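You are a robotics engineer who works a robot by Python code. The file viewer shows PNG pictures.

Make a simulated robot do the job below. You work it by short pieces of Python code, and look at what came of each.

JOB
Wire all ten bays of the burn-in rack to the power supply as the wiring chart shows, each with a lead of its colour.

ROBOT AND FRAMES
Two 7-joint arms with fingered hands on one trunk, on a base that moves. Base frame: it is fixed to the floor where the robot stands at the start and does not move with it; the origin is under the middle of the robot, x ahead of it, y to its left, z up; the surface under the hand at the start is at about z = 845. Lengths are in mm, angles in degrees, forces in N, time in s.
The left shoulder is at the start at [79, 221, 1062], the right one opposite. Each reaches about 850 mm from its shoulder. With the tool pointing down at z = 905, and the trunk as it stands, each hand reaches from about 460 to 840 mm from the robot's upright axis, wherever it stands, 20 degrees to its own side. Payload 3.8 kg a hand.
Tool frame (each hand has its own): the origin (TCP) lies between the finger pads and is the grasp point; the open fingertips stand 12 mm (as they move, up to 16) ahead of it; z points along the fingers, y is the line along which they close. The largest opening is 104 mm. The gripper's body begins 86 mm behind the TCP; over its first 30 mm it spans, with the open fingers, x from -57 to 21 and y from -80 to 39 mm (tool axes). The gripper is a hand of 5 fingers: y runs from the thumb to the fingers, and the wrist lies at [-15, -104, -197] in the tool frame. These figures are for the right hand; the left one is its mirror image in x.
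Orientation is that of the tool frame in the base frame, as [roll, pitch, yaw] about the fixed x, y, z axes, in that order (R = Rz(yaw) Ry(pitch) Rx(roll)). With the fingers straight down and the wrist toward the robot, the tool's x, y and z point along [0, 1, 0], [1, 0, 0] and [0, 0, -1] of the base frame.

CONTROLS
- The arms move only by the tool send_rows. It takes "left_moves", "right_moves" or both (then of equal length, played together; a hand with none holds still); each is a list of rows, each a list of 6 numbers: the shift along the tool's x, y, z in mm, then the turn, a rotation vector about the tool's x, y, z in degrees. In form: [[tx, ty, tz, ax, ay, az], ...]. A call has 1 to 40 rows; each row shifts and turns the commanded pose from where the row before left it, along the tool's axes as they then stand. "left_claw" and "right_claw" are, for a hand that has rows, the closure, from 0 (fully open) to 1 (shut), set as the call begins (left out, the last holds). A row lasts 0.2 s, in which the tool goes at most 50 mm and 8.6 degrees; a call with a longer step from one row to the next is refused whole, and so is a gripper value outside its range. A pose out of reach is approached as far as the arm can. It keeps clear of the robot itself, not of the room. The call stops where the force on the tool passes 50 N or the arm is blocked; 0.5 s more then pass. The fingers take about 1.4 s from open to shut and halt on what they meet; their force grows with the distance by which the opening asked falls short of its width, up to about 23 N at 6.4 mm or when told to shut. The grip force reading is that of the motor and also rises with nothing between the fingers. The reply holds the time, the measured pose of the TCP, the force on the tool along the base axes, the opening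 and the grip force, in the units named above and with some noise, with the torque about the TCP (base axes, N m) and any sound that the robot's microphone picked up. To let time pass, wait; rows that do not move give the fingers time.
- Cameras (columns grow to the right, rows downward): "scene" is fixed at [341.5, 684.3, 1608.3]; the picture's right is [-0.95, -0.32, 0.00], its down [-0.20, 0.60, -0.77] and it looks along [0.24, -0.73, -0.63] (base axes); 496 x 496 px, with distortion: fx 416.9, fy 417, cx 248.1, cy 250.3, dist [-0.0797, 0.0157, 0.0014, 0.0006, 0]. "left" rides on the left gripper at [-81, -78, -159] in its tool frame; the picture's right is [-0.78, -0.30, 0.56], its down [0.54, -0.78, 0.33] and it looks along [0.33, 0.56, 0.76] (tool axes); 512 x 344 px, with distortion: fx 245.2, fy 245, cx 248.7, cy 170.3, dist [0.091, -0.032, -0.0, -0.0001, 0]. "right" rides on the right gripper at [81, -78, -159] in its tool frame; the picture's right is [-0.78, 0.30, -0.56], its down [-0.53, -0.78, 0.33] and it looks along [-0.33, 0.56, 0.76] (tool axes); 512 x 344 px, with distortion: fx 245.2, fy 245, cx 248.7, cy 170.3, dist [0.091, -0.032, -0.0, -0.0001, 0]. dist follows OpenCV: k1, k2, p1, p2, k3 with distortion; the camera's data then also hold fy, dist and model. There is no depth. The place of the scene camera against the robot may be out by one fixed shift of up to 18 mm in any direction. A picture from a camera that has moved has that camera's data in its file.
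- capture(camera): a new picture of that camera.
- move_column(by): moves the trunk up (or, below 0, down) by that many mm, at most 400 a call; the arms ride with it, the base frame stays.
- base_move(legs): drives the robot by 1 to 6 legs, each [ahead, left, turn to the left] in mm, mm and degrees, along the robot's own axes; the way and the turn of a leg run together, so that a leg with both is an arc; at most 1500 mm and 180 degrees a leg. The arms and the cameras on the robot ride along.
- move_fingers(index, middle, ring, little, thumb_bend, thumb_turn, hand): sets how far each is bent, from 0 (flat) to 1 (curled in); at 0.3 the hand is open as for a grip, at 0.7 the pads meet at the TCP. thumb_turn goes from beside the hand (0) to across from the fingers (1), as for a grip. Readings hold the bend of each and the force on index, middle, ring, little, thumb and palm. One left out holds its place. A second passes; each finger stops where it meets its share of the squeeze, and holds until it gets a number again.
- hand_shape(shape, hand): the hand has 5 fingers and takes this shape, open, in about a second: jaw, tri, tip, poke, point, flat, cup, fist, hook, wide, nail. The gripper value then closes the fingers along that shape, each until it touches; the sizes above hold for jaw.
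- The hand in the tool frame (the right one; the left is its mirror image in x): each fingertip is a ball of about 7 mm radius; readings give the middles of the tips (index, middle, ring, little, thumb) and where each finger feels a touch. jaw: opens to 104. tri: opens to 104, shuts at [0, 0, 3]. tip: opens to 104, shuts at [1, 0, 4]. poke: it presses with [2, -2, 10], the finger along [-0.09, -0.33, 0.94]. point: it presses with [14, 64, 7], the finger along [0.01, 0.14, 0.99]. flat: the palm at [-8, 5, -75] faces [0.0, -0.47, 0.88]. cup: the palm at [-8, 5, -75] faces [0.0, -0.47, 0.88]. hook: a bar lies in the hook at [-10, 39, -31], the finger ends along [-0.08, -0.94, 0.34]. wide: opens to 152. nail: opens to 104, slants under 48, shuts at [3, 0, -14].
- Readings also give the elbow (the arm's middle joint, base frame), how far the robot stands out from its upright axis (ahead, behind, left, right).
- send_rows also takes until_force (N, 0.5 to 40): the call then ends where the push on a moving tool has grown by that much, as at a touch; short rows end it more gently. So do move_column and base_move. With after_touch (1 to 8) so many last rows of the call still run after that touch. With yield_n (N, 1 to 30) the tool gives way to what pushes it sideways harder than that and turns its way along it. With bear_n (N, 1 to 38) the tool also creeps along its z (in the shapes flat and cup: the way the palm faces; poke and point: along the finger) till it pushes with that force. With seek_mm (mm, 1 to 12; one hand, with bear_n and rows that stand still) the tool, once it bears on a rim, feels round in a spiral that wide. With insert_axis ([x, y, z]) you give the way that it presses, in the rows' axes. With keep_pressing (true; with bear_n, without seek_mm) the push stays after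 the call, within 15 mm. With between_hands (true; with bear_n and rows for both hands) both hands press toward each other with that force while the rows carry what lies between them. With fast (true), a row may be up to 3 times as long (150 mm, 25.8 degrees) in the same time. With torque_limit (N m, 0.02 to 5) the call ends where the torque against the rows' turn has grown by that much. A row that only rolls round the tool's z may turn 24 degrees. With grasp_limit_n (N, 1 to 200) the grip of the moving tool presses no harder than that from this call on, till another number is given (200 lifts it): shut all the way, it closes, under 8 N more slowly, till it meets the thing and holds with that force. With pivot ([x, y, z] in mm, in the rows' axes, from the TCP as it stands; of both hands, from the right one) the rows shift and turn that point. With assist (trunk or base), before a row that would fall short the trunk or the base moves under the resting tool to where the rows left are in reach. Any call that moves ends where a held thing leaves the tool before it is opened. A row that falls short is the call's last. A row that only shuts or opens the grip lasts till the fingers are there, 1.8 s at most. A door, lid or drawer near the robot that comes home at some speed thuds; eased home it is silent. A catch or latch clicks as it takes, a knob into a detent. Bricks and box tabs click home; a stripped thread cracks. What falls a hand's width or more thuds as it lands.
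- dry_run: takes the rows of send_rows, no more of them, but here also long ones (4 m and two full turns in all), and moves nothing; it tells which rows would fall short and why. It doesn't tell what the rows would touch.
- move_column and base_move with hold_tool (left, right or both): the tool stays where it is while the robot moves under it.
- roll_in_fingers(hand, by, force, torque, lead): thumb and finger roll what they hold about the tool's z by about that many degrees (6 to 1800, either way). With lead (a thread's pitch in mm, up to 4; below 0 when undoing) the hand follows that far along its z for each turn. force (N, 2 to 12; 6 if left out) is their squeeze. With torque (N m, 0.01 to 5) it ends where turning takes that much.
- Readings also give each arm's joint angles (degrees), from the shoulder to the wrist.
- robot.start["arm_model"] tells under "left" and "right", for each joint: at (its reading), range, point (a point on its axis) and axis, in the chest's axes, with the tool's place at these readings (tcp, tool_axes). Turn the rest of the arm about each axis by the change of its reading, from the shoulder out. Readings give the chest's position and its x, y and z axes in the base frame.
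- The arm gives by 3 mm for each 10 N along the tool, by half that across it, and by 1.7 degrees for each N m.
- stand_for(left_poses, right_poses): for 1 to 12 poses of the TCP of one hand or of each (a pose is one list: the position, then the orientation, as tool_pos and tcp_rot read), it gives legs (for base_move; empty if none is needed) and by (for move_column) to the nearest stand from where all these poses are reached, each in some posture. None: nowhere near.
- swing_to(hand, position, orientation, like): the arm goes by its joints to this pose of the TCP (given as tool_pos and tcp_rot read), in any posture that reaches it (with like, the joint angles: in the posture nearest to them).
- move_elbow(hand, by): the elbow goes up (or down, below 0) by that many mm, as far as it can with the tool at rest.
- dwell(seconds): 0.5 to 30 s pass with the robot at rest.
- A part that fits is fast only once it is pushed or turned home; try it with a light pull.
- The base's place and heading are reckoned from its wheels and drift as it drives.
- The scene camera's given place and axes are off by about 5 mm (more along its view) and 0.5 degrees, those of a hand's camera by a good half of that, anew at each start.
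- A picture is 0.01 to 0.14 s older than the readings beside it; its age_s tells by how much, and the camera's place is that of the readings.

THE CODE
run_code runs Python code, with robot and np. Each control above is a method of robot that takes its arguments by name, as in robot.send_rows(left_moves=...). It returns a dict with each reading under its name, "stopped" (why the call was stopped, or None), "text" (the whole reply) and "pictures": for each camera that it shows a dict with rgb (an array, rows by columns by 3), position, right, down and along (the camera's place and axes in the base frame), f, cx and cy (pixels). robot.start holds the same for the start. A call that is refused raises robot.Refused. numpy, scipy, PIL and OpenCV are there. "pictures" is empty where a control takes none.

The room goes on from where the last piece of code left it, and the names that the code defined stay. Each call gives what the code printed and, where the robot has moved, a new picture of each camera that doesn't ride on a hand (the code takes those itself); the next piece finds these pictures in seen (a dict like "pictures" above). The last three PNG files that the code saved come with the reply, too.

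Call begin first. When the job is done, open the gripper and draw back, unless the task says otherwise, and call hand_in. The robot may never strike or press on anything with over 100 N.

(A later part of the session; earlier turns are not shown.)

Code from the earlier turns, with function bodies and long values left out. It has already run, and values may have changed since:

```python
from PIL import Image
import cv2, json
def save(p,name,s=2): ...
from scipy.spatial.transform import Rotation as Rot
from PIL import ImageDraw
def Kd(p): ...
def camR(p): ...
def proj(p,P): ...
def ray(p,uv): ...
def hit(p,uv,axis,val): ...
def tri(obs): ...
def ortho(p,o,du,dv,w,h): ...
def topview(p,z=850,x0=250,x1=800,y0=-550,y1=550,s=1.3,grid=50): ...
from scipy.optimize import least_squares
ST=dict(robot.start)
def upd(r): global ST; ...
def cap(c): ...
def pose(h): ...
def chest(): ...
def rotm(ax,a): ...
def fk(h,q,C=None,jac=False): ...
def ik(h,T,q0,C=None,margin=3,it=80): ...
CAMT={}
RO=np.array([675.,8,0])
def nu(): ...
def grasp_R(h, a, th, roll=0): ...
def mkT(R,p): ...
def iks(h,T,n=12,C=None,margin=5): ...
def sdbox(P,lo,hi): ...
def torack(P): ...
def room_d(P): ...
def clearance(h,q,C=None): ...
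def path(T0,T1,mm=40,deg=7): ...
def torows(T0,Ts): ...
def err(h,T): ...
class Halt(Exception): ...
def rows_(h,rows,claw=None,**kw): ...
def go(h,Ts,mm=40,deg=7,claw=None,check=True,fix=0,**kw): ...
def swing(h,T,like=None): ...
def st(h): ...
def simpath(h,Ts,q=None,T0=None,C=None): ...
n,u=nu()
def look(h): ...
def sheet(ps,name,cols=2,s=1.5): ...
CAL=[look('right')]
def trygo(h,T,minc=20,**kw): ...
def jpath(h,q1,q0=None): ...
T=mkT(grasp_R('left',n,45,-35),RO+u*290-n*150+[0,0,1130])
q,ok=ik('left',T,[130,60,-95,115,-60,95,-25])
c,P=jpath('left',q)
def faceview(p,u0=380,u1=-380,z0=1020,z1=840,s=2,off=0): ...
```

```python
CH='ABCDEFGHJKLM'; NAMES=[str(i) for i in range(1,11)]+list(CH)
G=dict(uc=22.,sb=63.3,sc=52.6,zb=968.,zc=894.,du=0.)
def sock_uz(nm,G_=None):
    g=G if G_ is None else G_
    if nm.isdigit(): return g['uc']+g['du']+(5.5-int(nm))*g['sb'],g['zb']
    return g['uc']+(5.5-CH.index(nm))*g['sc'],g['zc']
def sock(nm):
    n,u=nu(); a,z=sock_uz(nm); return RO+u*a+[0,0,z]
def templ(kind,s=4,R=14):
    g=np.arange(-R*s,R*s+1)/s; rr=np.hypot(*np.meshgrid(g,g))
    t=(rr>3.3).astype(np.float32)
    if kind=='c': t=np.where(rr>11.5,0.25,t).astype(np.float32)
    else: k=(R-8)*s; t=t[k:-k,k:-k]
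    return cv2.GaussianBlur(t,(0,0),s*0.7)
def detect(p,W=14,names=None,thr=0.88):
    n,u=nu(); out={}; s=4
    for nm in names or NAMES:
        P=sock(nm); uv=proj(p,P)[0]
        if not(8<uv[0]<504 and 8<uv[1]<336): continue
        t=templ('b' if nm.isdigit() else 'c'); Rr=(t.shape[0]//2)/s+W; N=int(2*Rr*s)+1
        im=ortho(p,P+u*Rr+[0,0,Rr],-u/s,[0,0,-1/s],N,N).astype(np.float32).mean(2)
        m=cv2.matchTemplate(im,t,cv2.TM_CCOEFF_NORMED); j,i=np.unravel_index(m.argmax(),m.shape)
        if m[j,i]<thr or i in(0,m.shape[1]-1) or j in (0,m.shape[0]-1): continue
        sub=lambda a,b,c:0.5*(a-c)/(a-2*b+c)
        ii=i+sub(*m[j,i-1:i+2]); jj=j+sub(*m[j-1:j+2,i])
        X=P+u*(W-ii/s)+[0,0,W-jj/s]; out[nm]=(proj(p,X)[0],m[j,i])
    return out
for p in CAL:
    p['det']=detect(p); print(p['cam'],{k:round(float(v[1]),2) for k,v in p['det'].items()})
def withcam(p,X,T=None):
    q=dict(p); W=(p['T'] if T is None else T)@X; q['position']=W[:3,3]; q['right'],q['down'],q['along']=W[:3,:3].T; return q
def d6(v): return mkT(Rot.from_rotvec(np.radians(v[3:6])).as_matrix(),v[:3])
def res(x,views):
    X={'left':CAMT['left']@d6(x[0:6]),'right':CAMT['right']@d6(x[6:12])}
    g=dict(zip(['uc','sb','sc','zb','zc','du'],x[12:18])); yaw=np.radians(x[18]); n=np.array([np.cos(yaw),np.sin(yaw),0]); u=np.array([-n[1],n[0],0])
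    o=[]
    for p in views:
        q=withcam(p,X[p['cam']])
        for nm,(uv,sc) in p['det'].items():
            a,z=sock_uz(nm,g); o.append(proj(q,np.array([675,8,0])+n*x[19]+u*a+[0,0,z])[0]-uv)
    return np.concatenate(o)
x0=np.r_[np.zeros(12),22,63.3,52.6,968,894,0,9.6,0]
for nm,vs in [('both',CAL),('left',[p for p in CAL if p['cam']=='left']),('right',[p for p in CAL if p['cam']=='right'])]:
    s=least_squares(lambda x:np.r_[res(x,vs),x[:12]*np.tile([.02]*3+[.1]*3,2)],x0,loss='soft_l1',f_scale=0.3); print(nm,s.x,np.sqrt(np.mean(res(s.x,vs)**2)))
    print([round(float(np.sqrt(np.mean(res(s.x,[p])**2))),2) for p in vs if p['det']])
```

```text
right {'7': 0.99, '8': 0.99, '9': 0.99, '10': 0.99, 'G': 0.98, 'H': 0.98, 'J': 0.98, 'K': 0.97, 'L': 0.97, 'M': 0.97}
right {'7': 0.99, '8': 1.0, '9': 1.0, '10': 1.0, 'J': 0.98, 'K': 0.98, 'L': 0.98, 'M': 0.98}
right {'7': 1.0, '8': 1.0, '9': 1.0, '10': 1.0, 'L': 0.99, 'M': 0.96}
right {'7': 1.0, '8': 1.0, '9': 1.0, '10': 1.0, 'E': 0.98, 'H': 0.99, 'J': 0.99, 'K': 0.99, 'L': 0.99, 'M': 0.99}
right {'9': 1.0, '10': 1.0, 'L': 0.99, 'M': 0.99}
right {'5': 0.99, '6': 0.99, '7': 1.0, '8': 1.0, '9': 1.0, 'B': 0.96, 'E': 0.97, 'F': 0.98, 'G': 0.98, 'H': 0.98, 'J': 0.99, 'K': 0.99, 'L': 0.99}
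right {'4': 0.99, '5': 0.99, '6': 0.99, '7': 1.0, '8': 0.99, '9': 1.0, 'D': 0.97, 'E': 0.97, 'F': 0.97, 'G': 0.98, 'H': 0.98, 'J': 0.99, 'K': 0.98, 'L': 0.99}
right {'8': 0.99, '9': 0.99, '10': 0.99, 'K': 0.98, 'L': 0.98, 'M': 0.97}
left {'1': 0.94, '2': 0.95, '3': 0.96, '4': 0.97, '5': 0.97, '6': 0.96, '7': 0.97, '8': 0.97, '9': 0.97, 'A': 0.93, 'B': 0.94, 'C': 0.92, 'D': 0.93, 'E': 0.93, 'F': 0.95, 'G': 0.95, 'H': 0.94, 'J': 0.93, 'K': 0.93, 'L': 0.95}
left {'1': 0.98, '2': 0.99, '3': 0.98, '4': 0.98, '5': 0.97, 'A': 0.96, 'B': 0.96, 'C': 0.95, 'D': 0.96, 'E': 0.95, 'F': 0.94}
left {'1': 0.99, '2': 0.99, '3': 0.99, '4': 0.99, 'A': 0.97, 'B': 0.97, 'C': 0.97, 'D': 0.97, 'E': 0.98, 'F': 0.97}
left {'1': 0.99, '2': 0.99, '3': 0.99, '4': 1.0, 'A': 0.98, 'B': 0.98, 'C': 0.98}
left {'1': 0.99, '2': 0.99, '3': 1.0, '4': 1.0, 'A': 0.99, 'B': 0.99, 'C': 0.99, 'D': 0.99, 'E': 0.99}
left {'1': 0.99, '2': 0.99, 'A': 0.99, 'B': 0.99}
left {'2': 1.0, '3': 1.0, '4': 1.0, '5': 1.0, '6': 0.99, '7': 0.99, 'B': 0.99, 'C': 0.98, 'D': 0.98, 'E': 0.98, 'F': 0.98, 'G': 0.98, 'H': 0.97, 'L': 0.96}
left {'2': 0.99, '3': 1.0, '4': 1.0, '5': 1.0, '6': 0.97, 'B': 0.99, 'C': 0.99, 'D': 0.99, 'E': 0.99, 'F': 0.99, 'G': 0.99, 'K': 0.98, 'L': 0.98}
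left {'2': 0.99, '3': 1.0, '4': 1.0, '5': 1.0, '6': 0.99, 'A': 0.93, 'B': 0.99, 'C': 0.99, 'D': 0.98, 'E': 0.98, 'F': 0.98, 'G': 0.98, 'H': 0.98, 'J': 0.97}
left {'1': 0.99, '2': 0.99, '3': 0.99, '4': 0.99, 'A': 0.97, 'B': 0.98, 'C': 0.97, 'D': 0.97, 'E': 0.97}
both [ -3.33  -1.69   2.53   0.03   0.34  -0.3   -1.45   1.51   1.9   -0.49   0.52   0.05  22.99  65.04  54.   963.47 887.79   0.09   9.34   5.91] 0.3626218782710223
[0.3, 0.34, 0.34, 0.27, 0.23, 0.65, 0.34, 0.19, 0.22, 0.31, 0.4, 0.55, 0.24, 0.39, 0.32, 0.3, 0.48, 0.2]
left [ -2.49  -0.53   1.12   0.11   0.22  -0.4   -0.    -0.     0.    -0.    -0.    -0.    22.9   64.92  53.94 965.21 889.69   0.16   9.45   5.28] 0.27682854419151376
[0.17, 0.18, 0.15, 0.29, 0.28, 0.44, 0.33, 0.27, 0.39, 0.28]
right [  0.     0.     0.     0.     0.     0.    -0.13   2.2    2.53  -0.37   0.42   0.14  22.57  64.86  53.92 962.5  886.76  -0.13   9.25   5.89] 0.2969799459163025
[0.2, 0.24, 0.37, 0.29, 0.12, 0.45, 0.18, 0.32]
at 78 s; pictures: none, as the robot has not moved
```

```python
def camW(p): return mkT(camR(p).T,np.array(p['position'],float))
for p in CAL: p['T0']=p['T']; p['T']=camW(p)@np.linalg.inv(CAMT[p['cam']])
print([np.round(np.r_[(np.linalg.inv(p['T0'])@p['T'])[:3,3],np.degrees(Rot.from_matrix((np.linalg.inv(p['T0'])@p['T'])[:3,:3]).as_rotvec())],2).tolist() for p in CAL[:5]])
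def res2(x,views,per=None):
    X={'left':CAMT['left']@d6(x[0:6]),'right':CAMT['right']@d6(x[6:12])}
    g=dict(uc=x[12],sb=65.,sc=54.,zb=x[13],zc=x[14],du=0); yaw=np.radians(x[15]); n=np.array([np.cos(yaw),np.sin(yaw),0]); u=np.array([-n[1],n[0],0])
    o=[]
    for i,p in enumerate(views):
        q=withcam(p,X[p['cam']],p['T'] if per is None else p['T']@d6(per[6*i:6*i+6])); k=17 if p['cam']=='left' else 21
        q['f']=p['f']+x[k]; q['fy']=p['fy']+x[k]; q['cx']=p['cx']+x[k+1]; q['cy']=p['cy']+x[k+2]; q['dist']=p['dist']+[x[k+3]/100,0,0,0,0]
        P=[];U=[]
        for nm,(uv,sc) in p['det'].items():
            a,z=sock_uz(nm,g); P.append(np.array([675,8,0])+n*x[16]+u*a+[0,0,z]); U.append(uv)
        o.append((proj(q,P)-U).ravel())
    return np.concatenate(o)
x0=np.r_[np.zeros(12),23,963,888,9.3,5.9,np.zeros(8)]
for wi in [100,0.05]:
    s=least_squares(lambda x:np.r_[res2(x,CAL),x[:12]*np.tile([.02]*3+[.1]*3,2),x[17:]*wi],x0); print(s.x,np.sqrt(np.mean(res2(s.x,CAL)**2)))
for wi in [100,0.05]:
    s=least_squares(lambda x:np.r_[res2(x,CAL,x[25:]),x[:12]*np.tile([.02]*3+[.1]*3,2),x[17:25]*wi,x[25:]*np.tile([.2]*3+[1]*3,len(CAL))],np.r_[x0,np.zeros(6*len(CAL))]); print(s.x[:25],np.sqrt(np.mean(res2(s.x,CAL,s.x[25:])**2)))
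    if wi==100: SB=s; print(s.x[25:].reshape(-1,6))
```

```text
[[-1.49, -0.04, 0.6, -0.11, -0.05, 0.15], [-0.2, 1.24, 2.16, -0.02, 0.03, -0.01], [-0.66, 1.57, 0.28, -0.03, -0.04, 0.06], [-1.52, 0.11, 1.59, 0.15, 0.03, 0.14], [-1.84, 0.92, 0.83, -0.06, -0.14, 0.08]]
[ -0.41  -0.47   3.11   0.19   0.15  -0.04   0.01   3.92  -0.36  -0.     0.2    0.29  23.19 962.67 886.88   9.17   7.     0.    -0.     0.     0.     0.
  -0.    -0.     0.  ] 0.4866235420706056
[ -1.38  -0.33   2.     0.2   -0.11  -0.01   0.59   3.19  -0.96   0.05   0.12   0.31  23.18 962.52 886.84   9.16   6.98   0.58  -1.81   0.08  -0.28   0.37
  -0.    -0.86   0.29] 0.4774524382539024
[ -0.54  -1.42   2.44   0.09   0.08  -0.05  -1.08   3.27  -0.25  -0.17   0.44   0.23  23.51 962.79 886.9    9.19   6.31  -0.    -0.    -0.     0.     0.
  -0.    -0.     0.  ] 0.04480202451134655
[[ 0.57  0.31  0.7   0.06 -0.02 -0.04]
 [-1.14  0.09 -0.15  0.02 -0.15 -0.02]
 [-0.47 -0.76 -0.21  0.06 -0.07 -0.04]
 [-0.14  0.79 -0.02 -0.15  0.09 -0.03]
 [ 0.43 -0.08  0.42  0.02  0.03  0.01]
 [ 0.8  -0.68 -0.38  0.01  0.12  0.09]
 [-0.09 -0.36 -0.54  0.04  0.02  0.07]
 [ 0.04  0.67  0.19 -0.08 -0.02 -0.04]
 [ 0.18  0.28  0.7   0.15 -0.07  0.03]
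 [-0.4   0.75  0.55 -0.07 -0.03  0.06]
 [ 0.93  0.75 -0.95 -0.04  0.16 -0.03]
 [-0.49  0.06 -0.18 -0.03 -0.03 -0.07]
 [-0.09  0.1  -0.2  -0.02  0.05  0.06]
 [ 0.04 -0.57  0.31  0.04  0.03 -0.08]
 [-0.62 -0.45  0.32  0.04 -0.05 -0.04]
 [ 0.18 -0.17 -0.47 -0.06 -0.1   0.01]
 [ 0.79 -0.77 -0.45 -0.01  0.01  0.01]
 [-0.5   0.06  0.39 -0.    0.02  0.05]]
[ -0.75  -1.48   2.35   0.16  -0.02  -0.06  -0.77   2.97  -0.32  -0.12   0.37   0.24  23.45 962.78 886.97   9.19   6.27  -0.19  -0.53  -0.41  -0.03   0.05
  -0.11  -0.38   0.  ] 0.040572695163337114
at 78 s; pictures: none, as the robot has not moved
```

```python
for p in CAL: p['T1']=p['T']; p['T']=p['T0']
for wi in [100]:
    s=least_squares(lambda x:np.r_[res2(x,CAL,x[25:]),x[:12]*np.tile([.02]*3+[.1]*3,2),x[17:25]*wi,x[25:]*np.tile([.2]*3+[1]*3,len(CAL))],np.r_[x0,np.zeros(6*len(CAL))]); print(s.x[:25],np.sqrt(np.mean(res2(s.x,CAL,s.x[25:])**2)))
    print(s.x[25:].reshape(-1,6)); SB=s
for h,k in [('left',0),('right',6)]: print(CAMT[h]@d6(s.x[k:k+6]))
# world-frame difference of given camera place and tool-based place
for p in CAL: print(p['cam'],np.array(p['position'])-(p['T']@CAMT[p['cam']]@d6(s.x[(0 if p['cam']=='left' else 6):][:6]))[:3,3])
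```

```text
[ -2.06  -1.36   2.29   0.16   0.15  -0.25  -1.04   3.67   1.38  -0.26   0.51   0.16  23.66 963.29 887.39   9.3    5.94  -0.    -0.    -0.     0.     0.
  -0.    -0.     0.  ] 0.045348075024554554
[[ 0.55 -0.09 -0.27  0.01  0.01  0.02]
 [ 0.22  0.7   0.49  0.02 -0.03 -0.09]
 [ 0.39  0.14 -0.92 -0.03 -0.01 -0.04]
 [-0.14  0.05  0.12 -0.02  0.13  0.08]
 [ 0.08  0.1   0.05 -0.01 -0.01  0.04]
 [-1.   -0.62  0.89 -0.02 -0.01 -0.03]
 [-0.18 -0.06 -0.83  0.06 -0.11  0.01]
 [ 0.08 -0.25  0.5  -0.01  0.02  0.  ]
 [ 0.03  0.25  0.58  0.15  0.09  0.02]
 [-0.71 -0.26  0.51  0.   -0.01  0.1 ]
 [-0.16 -0.3   0.13  0.05  0.03 -0.01]
 [ 0.28 -0.69 -0.41 -0.01  0.1  -0.01]
 [ 0.16  0.09 -0.64 -0.05  0.03  0.04]
 [-0.19 -0.01  0.26  0.02  0.02 -0.03]
 [-0.1  -0.31 -0.42 -0.06 -0.13 -0.  ]
 [ 0.4   0.61  0.35 -0.04 -0.1  -0.07]
 [ 0.28  0.29 -0.82 -0.11 -0.12 -0.01]
 [ 0.03  0.35  0.48  0.05  0.08 -0.03]]
[[  -0.78    0.53    0.33  -79.2 ]
 [  -0.29   -0.78    0.56  -76.3 ]
 [   0.55    0.34    0.76 -158.88]
 [   0.      0.      0.      1.  ]]
[[  -0.77   -0.53   -0.34   81.34]
 [   0.29   -0.78    0.55  -81.64]
 [  -0.56    0.33    0.76 -157.73]
 [   0.      0.      0.      1.  ]]
right [-0.62 -2.9   0.88]
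right [ 0.44 -3.85  0.16]
right [-1.77 -4.45  0.45]
right [-0.97 -2.69 -2.02]
right [-1.16 -3.08 -1.69]
right [-0.4  -0.49 -3.41]
right [ 0.33 -3.38 -1.87]
right [-0.27 -1.71  0.32]
left [-2.12 -1.02  0.61]
left [ 1.26 -2.11  3.19]
left [ 1.9  -2.56  1.64]
left [ 0.42 -2.58  1.82]
left [-0.59 -1.15  1.87]
left [-0.03 -0.68  1.36]
left [-1.14 -0.89  2.12]
left [0.29 0.23 1.03]
left [0.11 0.35 1.75]
left [ 0.44 -0.49  0.93]
at 78 s; pictures: none, as the robot has not moved
```

```python
XC={'left':CAMT['left']@d6(SB.x[0:6]),'right':CAMT['right']@d6(SB.x[6:12])}
YAW=np.radians(SB.x[15]); n,u=nu(); RO=np.array([675.,8,0])+n*SB.x[16]+u*SB.x[12]
G=dict(uc=0.,sb=65.,sc=54.,zb=SB.x[13],zc=SB.x[14],du=0.)
def fitview(p):
    # tool pose from sockets alone
    P=np.array([sock(k) for k in p['det']]); U=np.array([v[0] for v in p['det'].values()])
    s=least_squares(lambda x:np.r_[(proj(withcam(p,XC[p['cam']],p['T']@d6(x)),P)-U).ravel(),x*np.r_[[.02]*3,[.1]*3]],np.zeros(6)); return s.x
T=mkT(grasp_R('left',n,70,-50),RO+u*130-n*110+[0,0,990]); go('left',T)
for i in range(5):
    if i: upd(robot.dwell(seconds=0.5))
    p=cap('left'); p['T']=pose('left'); p['det']=detect(withcam(p,XC['left']),W=6)
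    x=fitview(p); print(ST['time_s'],ST['left_tool_pos'],ST['left_tcp_rot'],p['position'],p['age_s'],x,(p['T']@d6(x))[:3,3],ST['chest position'])
print(T[:3,3])
```

```text
81.8 [548.5, 143.4, 991.6] [-106.1, 37.1, -106.3] [ 419.1  173.2 1134.3] 0.024 [ 0.57 -0.07 -1.04  0.09  0.1  -0.13] [547.37 143.04 991.54] [41.9, -1.0, 1069.4]
82.9 [548.7, 144.1, 991.4] [-106.2, 37.0, -106.5] [ 420.1  172.8 1134.8] 0.021 [ 1.15 -0.64 -0.88  0.05  0.02 -0.03] [547.65 142.91 991.39] [41.5, -0.7, 1069.4]
84.0 [548.7, 144.1, 991.4] [-106.2, 37.0, -106.5] [ 420.1  172.8 1134.8] 0.034 [ 1.18 -0.63 -0.89  0.05  0.03 -0.03] [547.64 142.9  991.37] [41.5, -0.7, 1069.4]
85.1 [548.7, 144.1, 991.4] [-106.2, 37.0, -106.5] [ 420.1  172.8 1134.8] 0.037 [ 1.18 -0.65 -0.89  0.05  0.03 -0.02] [547.64 142.88 991.39] [41.5, -0.7, 1069.4]
86.3 [548.7, 144.1, 991.4] [-106.2, 37.0, -106.5] [ 420.1  172.8 1134.8] 0.026 [ 1.18 -0.64 -0.89  0.05  0.03 -0.02] [547.63 142.9  991.38] [41.5, -0.7, 1069.4]
[547.48 142.83 990.  ]
at 87 s; pictures: scene
```

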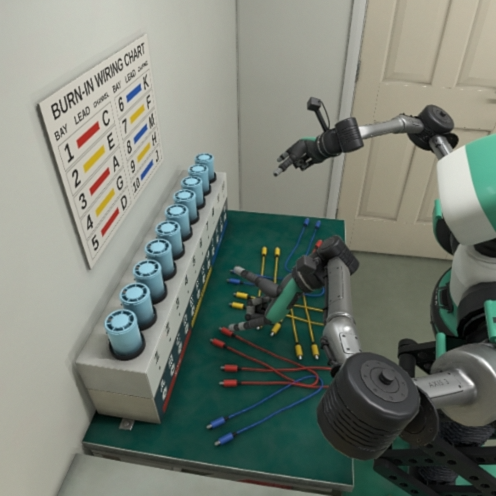

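```python
def cal(p,vis=True):
    q=withcam(p,XC[p['cam']])
    if vis:
        q['det']=detect(q,W=7,thr=0.93)
        if len(q['det'])>=3:
            q['dx']=fitview(q); q['Tv']=q['T']@d6(q['dx']); q=withcam(q,XC[p['cam']],q['Tv'])
    return q
CC=[cal(p) for p in CAL]
def crop(p,c,r=30,s=8):
    x,y=int(c[0]),int(c[1]); im=Image.fromarray(p['rgb']).crop((x-r,y-r,x+r,y+r)); return im.resize((2*r*s,2*r*s),Image.BICUBIC)
ims=[]
for i in [5,6,3,12,14,15,16]:
    ims.append(topview(CC[i],z=856,x0=340,x1=640,y0=-250,y1=260,s=1.5))
sheet(ims,'a.png',2,1)
sheet([crop(CC[12],(33,138),40,8),crop(CC[15],(130,68),40,8),crop(CC[4],(480,40),40,8),crop(CC[14],(45,62),40,8)],'b.png',2,1)
```

```text
at 87 s; pictures: a.png, b.png
```

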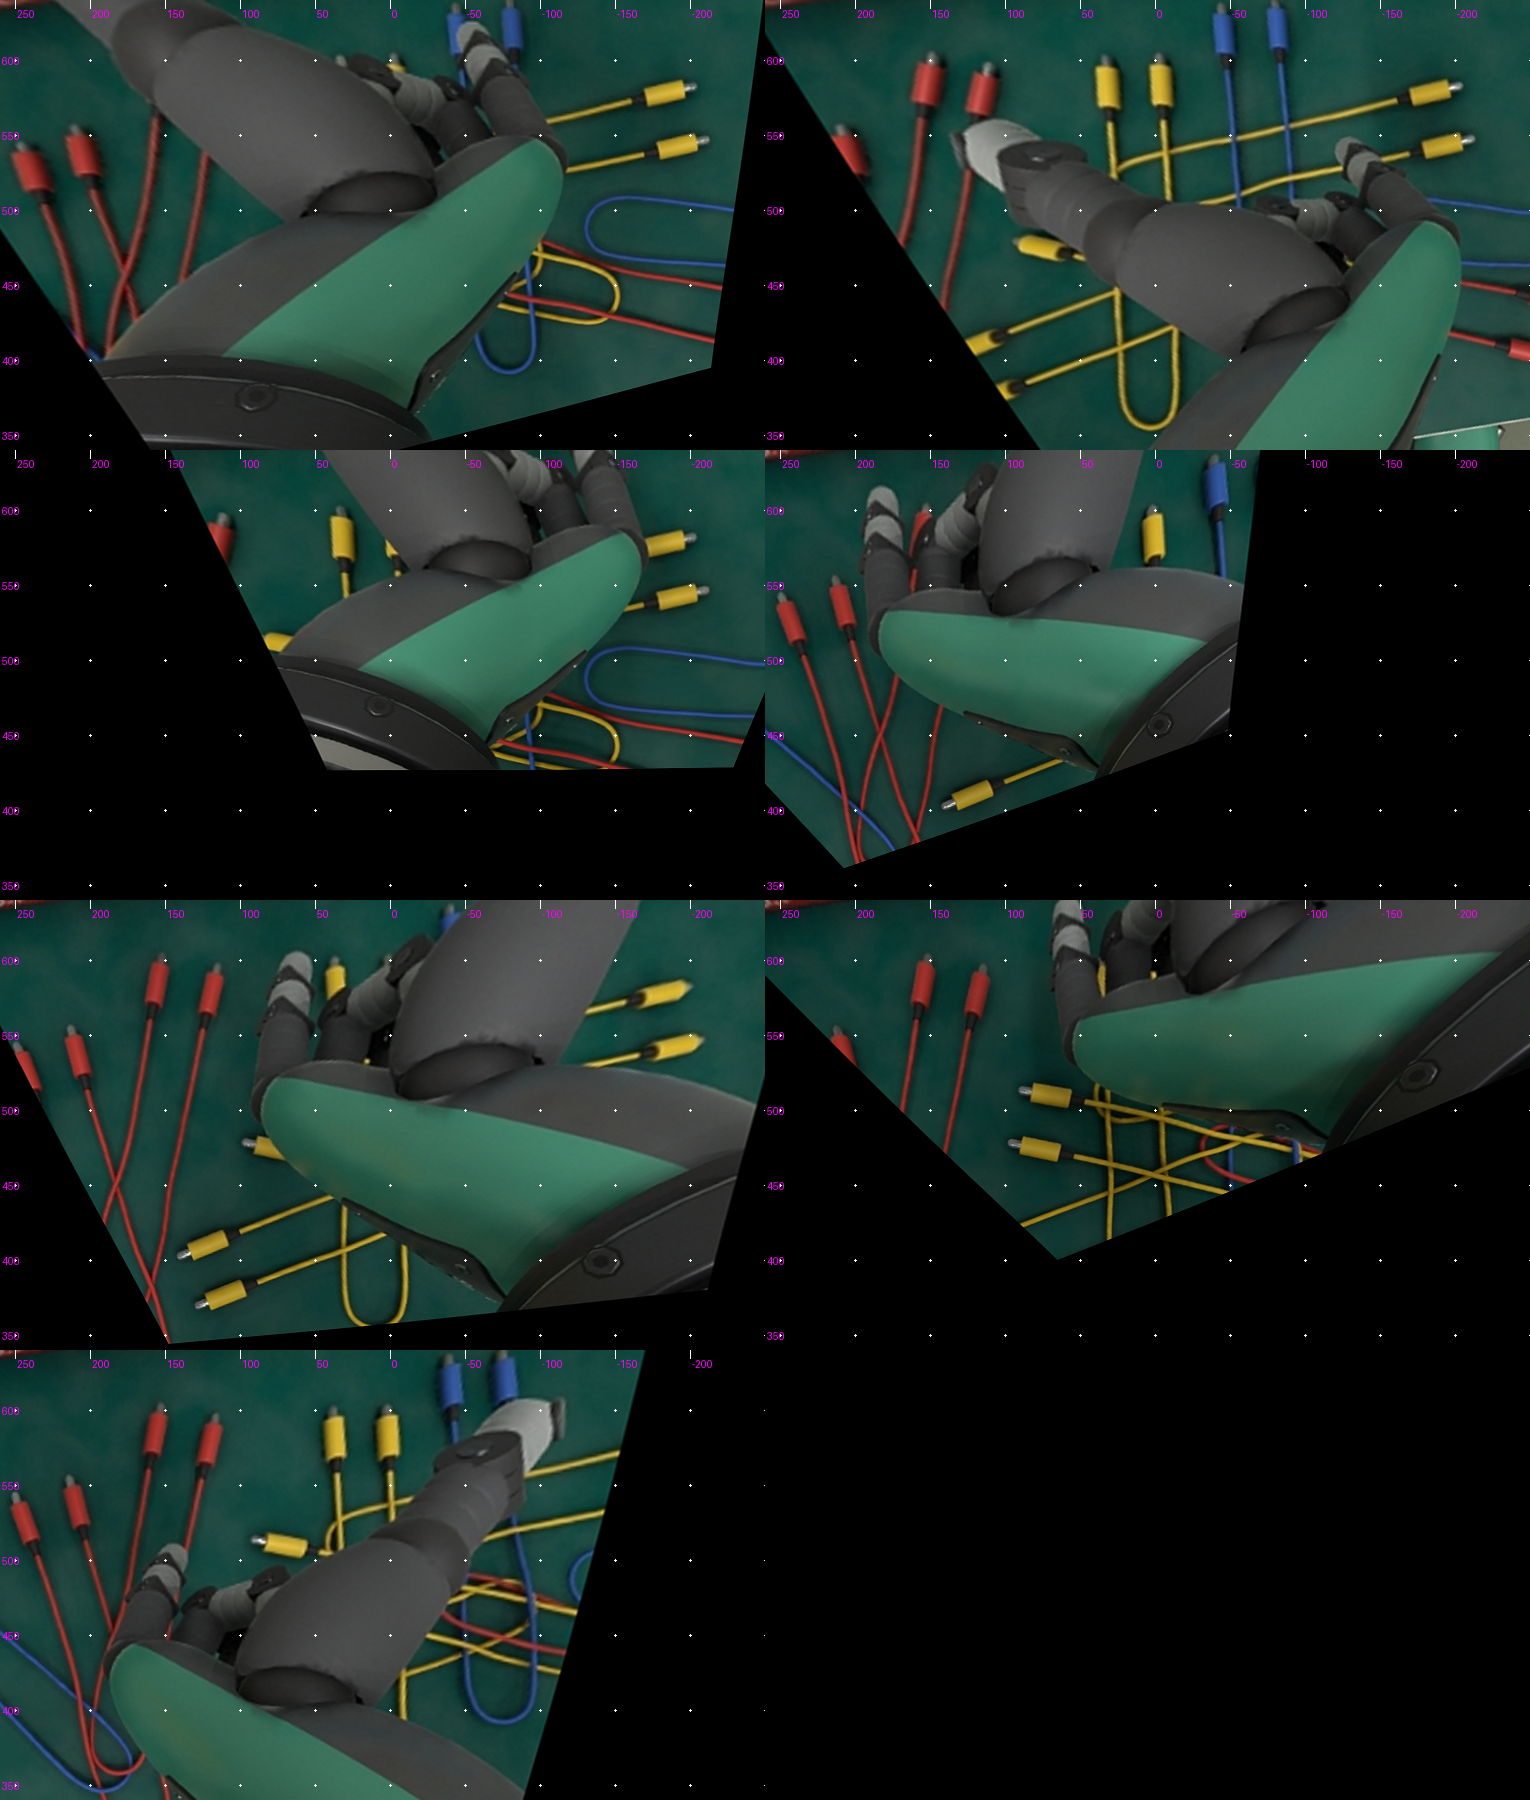

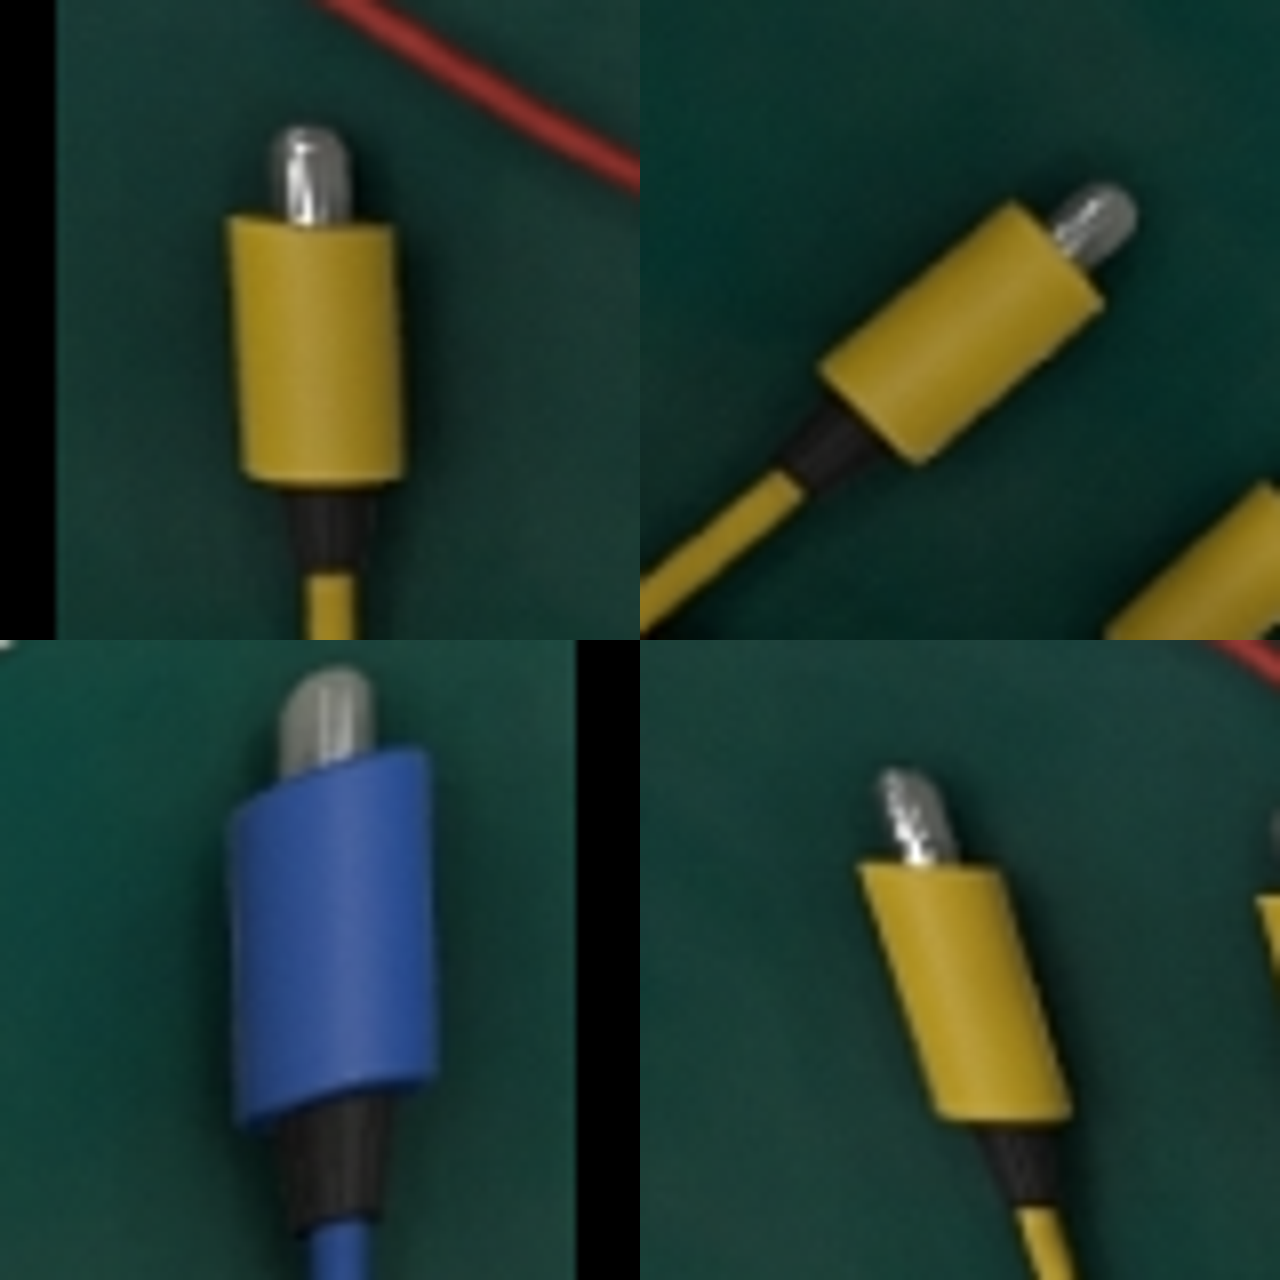

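```python
from scipy.ndimage import map_coordinates
PL=dict(r=6.5,L=24.,tip=9.)
def cscore(c,col):
    c=np.asarray(c,float); R_,G_,B_=c[...,0],c[...,1],c[...,2]
    if col=='y': return (np.minimum(R_,G_*1.25)-B_-0.6*np.maximum(0,R_-1.6*G_))/(R_+25)
    if col=='r': return (R_-np.maximum(G_,B_))/(R_+25)
    return (B_-np.maximum(R_*1.1,G_*1.05))/(B_+25)*1.5
def basis(a):
    a=a/np.linalg.norm(a); e=np.cross(a,[0,0,1.]) if abs(a[2])<0.9 else np.cross(a,[1.,0,0]); e/=np.linalg.norm(e); return e,np.cross(a,e)
def contour(p,c,a,r=None,L=None):
    r=PL['r'] if r is None else r; L=PL['L'] if L is None else L
    o=np.array(p['position'])-c; s=o@a; w=o-s*a; d=np.linalg.norm(w); e1=w/d; e2=np.cross(a,e1); ph=np.arccos(min(r/d,1))
    P=[];Tn=[]
    for sg in (1,-1):
        rad=np.cos(ph)*e1+sg*np.sin(ph)*e2
        for t in np.linspace(-.44,.44,14): P.append(c+a*t*L+r*rad); Tn.append(a)
    for sg in (1,-1):
        far=(sg*s>L/2)  # this end face is seen: outline is its far rim
        for t in np.linspace(-0.95,0.95,7):
            f=np.pi+t if far else t
            P.append(c+sg*a*L/2+r*(np.cos(f)*e1+np.sin(f)*e2)); Tn.append(-np.sin(f)*e1+np.cos(f)*e2)
    P=np.array(P); U=proj(p,P); V=proj(p,P+0.1*np.array(Tn))-U; V/=np.linalg.norm(V,axis=1,keepdims=True)+1e-12
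    N=np.c_[V[:,1],-V[:,0]]; N*=np.sign(((U-proj(p,c)[0])*N).sum(1))[:,None]
    return U,N
def edges(p,U,N,col,W):
    ts=np.arange(-W-2,W+2.01,0.25); X=U[:,None,:]+N[:,None,:]*ts[None,:,None]
    im=p['rgb'].astype(np.float32)
    C=np.stack([map_coordinates(im[...,k],[X[...,1],X[...,0]],order=1,mode='nearest') for k in range(3)],-1)
    S=cscore(C,col); out=np.full(len(U),np.nan); oc=np.zeros((len(U),3))
    for i in range(len(U)):
        if not(2<U[i,0]<im.shape[1]-3 and 2<U[i,1]<im.shape[0]-3): continue
        g=S[i,:-12]-S[i,12:]; g=np.where(S[i,:-12]>0.3,g,0); g=np.where(S[i,12:]<0.25,g,0); j=np.argmax(g)
        if g[j]<0.22: continue
        cs=np.where((S[i,j:j+12]>0.25)&(S[i,j+1:j+13]<=0.25))[0]; m=j+(cs[0] if len(cs) else 6)
        lo=max(m-6,0); hi=min(m+6,len(ts)-1); ci=C[i,lo]; co=C[i,hi]; d=ci-co
        al=np.clip((C[i,lo:hi+1]-co)@d/(d@d+1e-6),0,1); out[i]=ts[lo]+np.trapezoid(al,dx=0.25); oc[i]=co
    return out,oc
def plugfit(views,c,a,col,prior=None,Ws=(6,4,2.5,1.5,1.5),dims=False,mask=None):
    c=np.array(c,float); a=np.array(a,float); a/=np.linalg.norm(a); r,L=PL['r'],PL['L']
    for W in Ws:
        obs=[]
        for p in views:
            U,N=contour(p,c,a,r,L); t,oc=edges(p,U,N,col,W); ok=~np.isnan(t)
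            E=U+N*np.nan_to_num(t)[:,None]
            if mask is not None: ok&=mask(p,E,N,oc)
            obs.append((p,ok,E[ok],N[ok]))
        e1,e2=basis(a)
        def un(x):
            aa=a+(e1*x[3]+e2*x[4])/57.3; return c+x[:3],aa/np.linalg.norm(aa),r+x[5],L+x[6]
        def f(x):
            cc,aa,rr,LL=un(x); o=[]
            for p,ok,E,N in obs: o.append(((contour(p,cc,aa,rr,LL)[0][ok]-E)*N).sum(1))
            o=np.concatenate(o); sc=max(0.35,W/4); o=np.sign(o)*sc*np.sqrt(np.log1p((o/sc)**2))
            return np.r_[o,x[:5]*0.003,x[5:]*(0.003 if dims else 100),prior(cc,aa) if prior else []]
        s=least_squares(f,np.zeros(7),diff_step=None); c,a,r,L=un(s.x)
    rs=[((contour(p,c,a,r,L)[0][ok]-E)*N).sum(1) for p,ok,E,N in obs]
    return dict(c=c,a=a,r=r,L=L,n=[int((abs(x)<0.6).sum()) for x in rs],rms=[round(float(np.median(abs(x))),2) if len(x) else None for x in rs],obs=obs)
def show(p,F,r=36,s=8,extra=[]):
    c=proj(p,F['c'])[0]; x,y=int(c[0]),int(c[1]); im=crop(p,(x,y),r,s); d=ImageDraw.Draw(im)
    tr=lambda q:((q[0]-x+r+.5)*s,(q[1]-y+r+.5)*s)
    def dot(q,col,k=1.5):
        a,b=tr(q); d.ellipse([a-k,b-k,a+k,b+k],fill=col)
    for q in contour(p,F['c'],F['a'],F.get('r'),F.get('L'))[0]: dot(q,'white')
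    for o in F.get('obs',[]):
        if o[0] is p:
            for q in o[2]: dot(q,'magenta',1)
    dot(proj(p,F['c']+F['a']*(PL['L']/2+PL['tip']))[0],'cyan',2.5)
    for P in extra: dot(proj(p,P)[0],'lime',2.5)
    return im
ims=[]
for vs,c,a,col in [([12,14],[410,122,856],[-.35,.93,0],'y'),([3,5,6],[542,-192,856],[.2,-1,0],'y'),([12,14,16],[582,155,856],[1,-.15,0],'r'),([5,6,16],[622,-78,856],[1,0,0],'b')]:
    F=plugfit([CC[i] for i in vs],c,a,col,dims=True); print({k:v for k,v in F.items() if k!='obs'})
    ims+=[show(CC[i],F,24,8) for i in vs]
sheet(ims,'a.png',4,1)
```

```text
{'c': array([410.39, 121.56, 853.41]), 'a': array([-0.38,  0.92, -0.01]), 'r': np.float64(6.004250224521518), 'L': np.float64(26.014721851597535), 'n': [38, 41], 'rms': [0.09, 0.09]}
{'c': array([ 543.69, -191.3 ,  851.46]), 'a': array([ 0.22, -0.98,  0.04]), 'r': np.float64(6.134152783483644), 'L': np.float64(26.314476628906725), 'n': [42, 42, 42], 'rms': [0.07, 0.09, 0.1]}
{'c': array([586.45, 155.99, 851.54]), 'a': array([ 0.98, -0.19, -0.  ]), 'r': np.float64(6.019355210796363), 'L': np.float64(23.347213553146133), 'n': [21, 41, 42], 'rms': [0.2, 0.12, 0.06]}
{'c': array([622.57, -79.88, 852.05]), 'a': array([ 1.  ,  0.08, -0.01]), 'r': np.float64(5.699852383194266), 'L': np.float64(23.383430082385917), 'n': [39, 42, 36], 'rms': [0.11, 0.08, 0.12]}
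at 87 s; pictures: a.png
```

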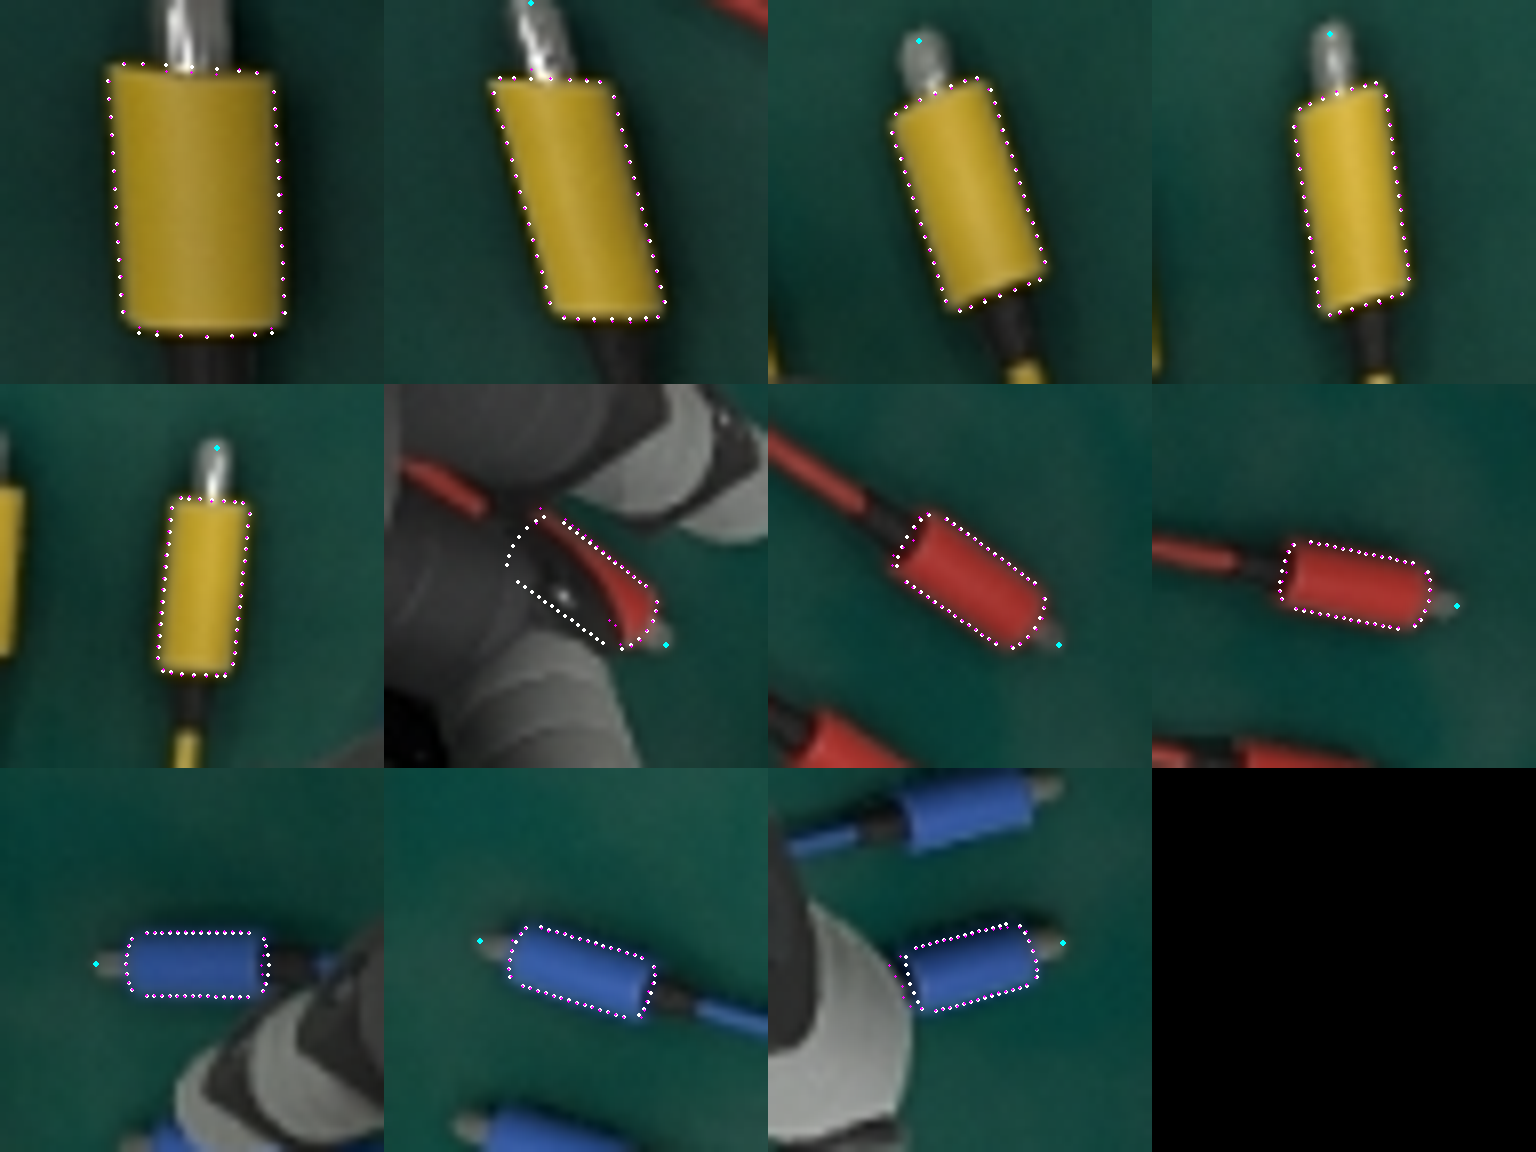

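```python
PL=dict(r=6.0,L=26.,tip=10.); TZ=846.
_contour0=contour
def look(h,vis=True):
    upd(robot.dwell(seconds=0.5)); p=cap(h); p['T']=pose(h); return cal(p,vis)
T=mkT(grasp_R('left',n,35,-65),np.array([400,250,990.])); print(trygo('left',T)); pl=look('left')
T=mkT(grasp_R('right',n,30,55),np.array([400,-130,1000.])); print(trygo('right',T)); pr=look('right')
print(st('left'),st('right'))
save(pl,'a.png',3); save(pr,'b.png',3)
```

```text
no None 111.53061798063993
False
no None 152.78818784253554
False
{'tool_pos': [548.7, 144.1, 991.4], 'tcp_rot': [-106.2, 37.0, -106.5], 'ft_force': [-0.6, -0.8, -0.4], 'width': 97.8, 'joint angles': [130.7, 44.2, -106.5, 130.0, -122.3, 94.1, 55.1]} {'tool_pos': [569.4, -264.4, 1082.1], 'tcp_rot': [-164.7, -49.0, -2.1], 'ft_force': [0.6, 0.1, 0.5], 'width': 96.5, 'joint angles': [144.8, 63.3, -106.1, 122.1, -116.6, 93.2, -25.4]}
at 91 s; pictures: scene, a.png, b.png
```

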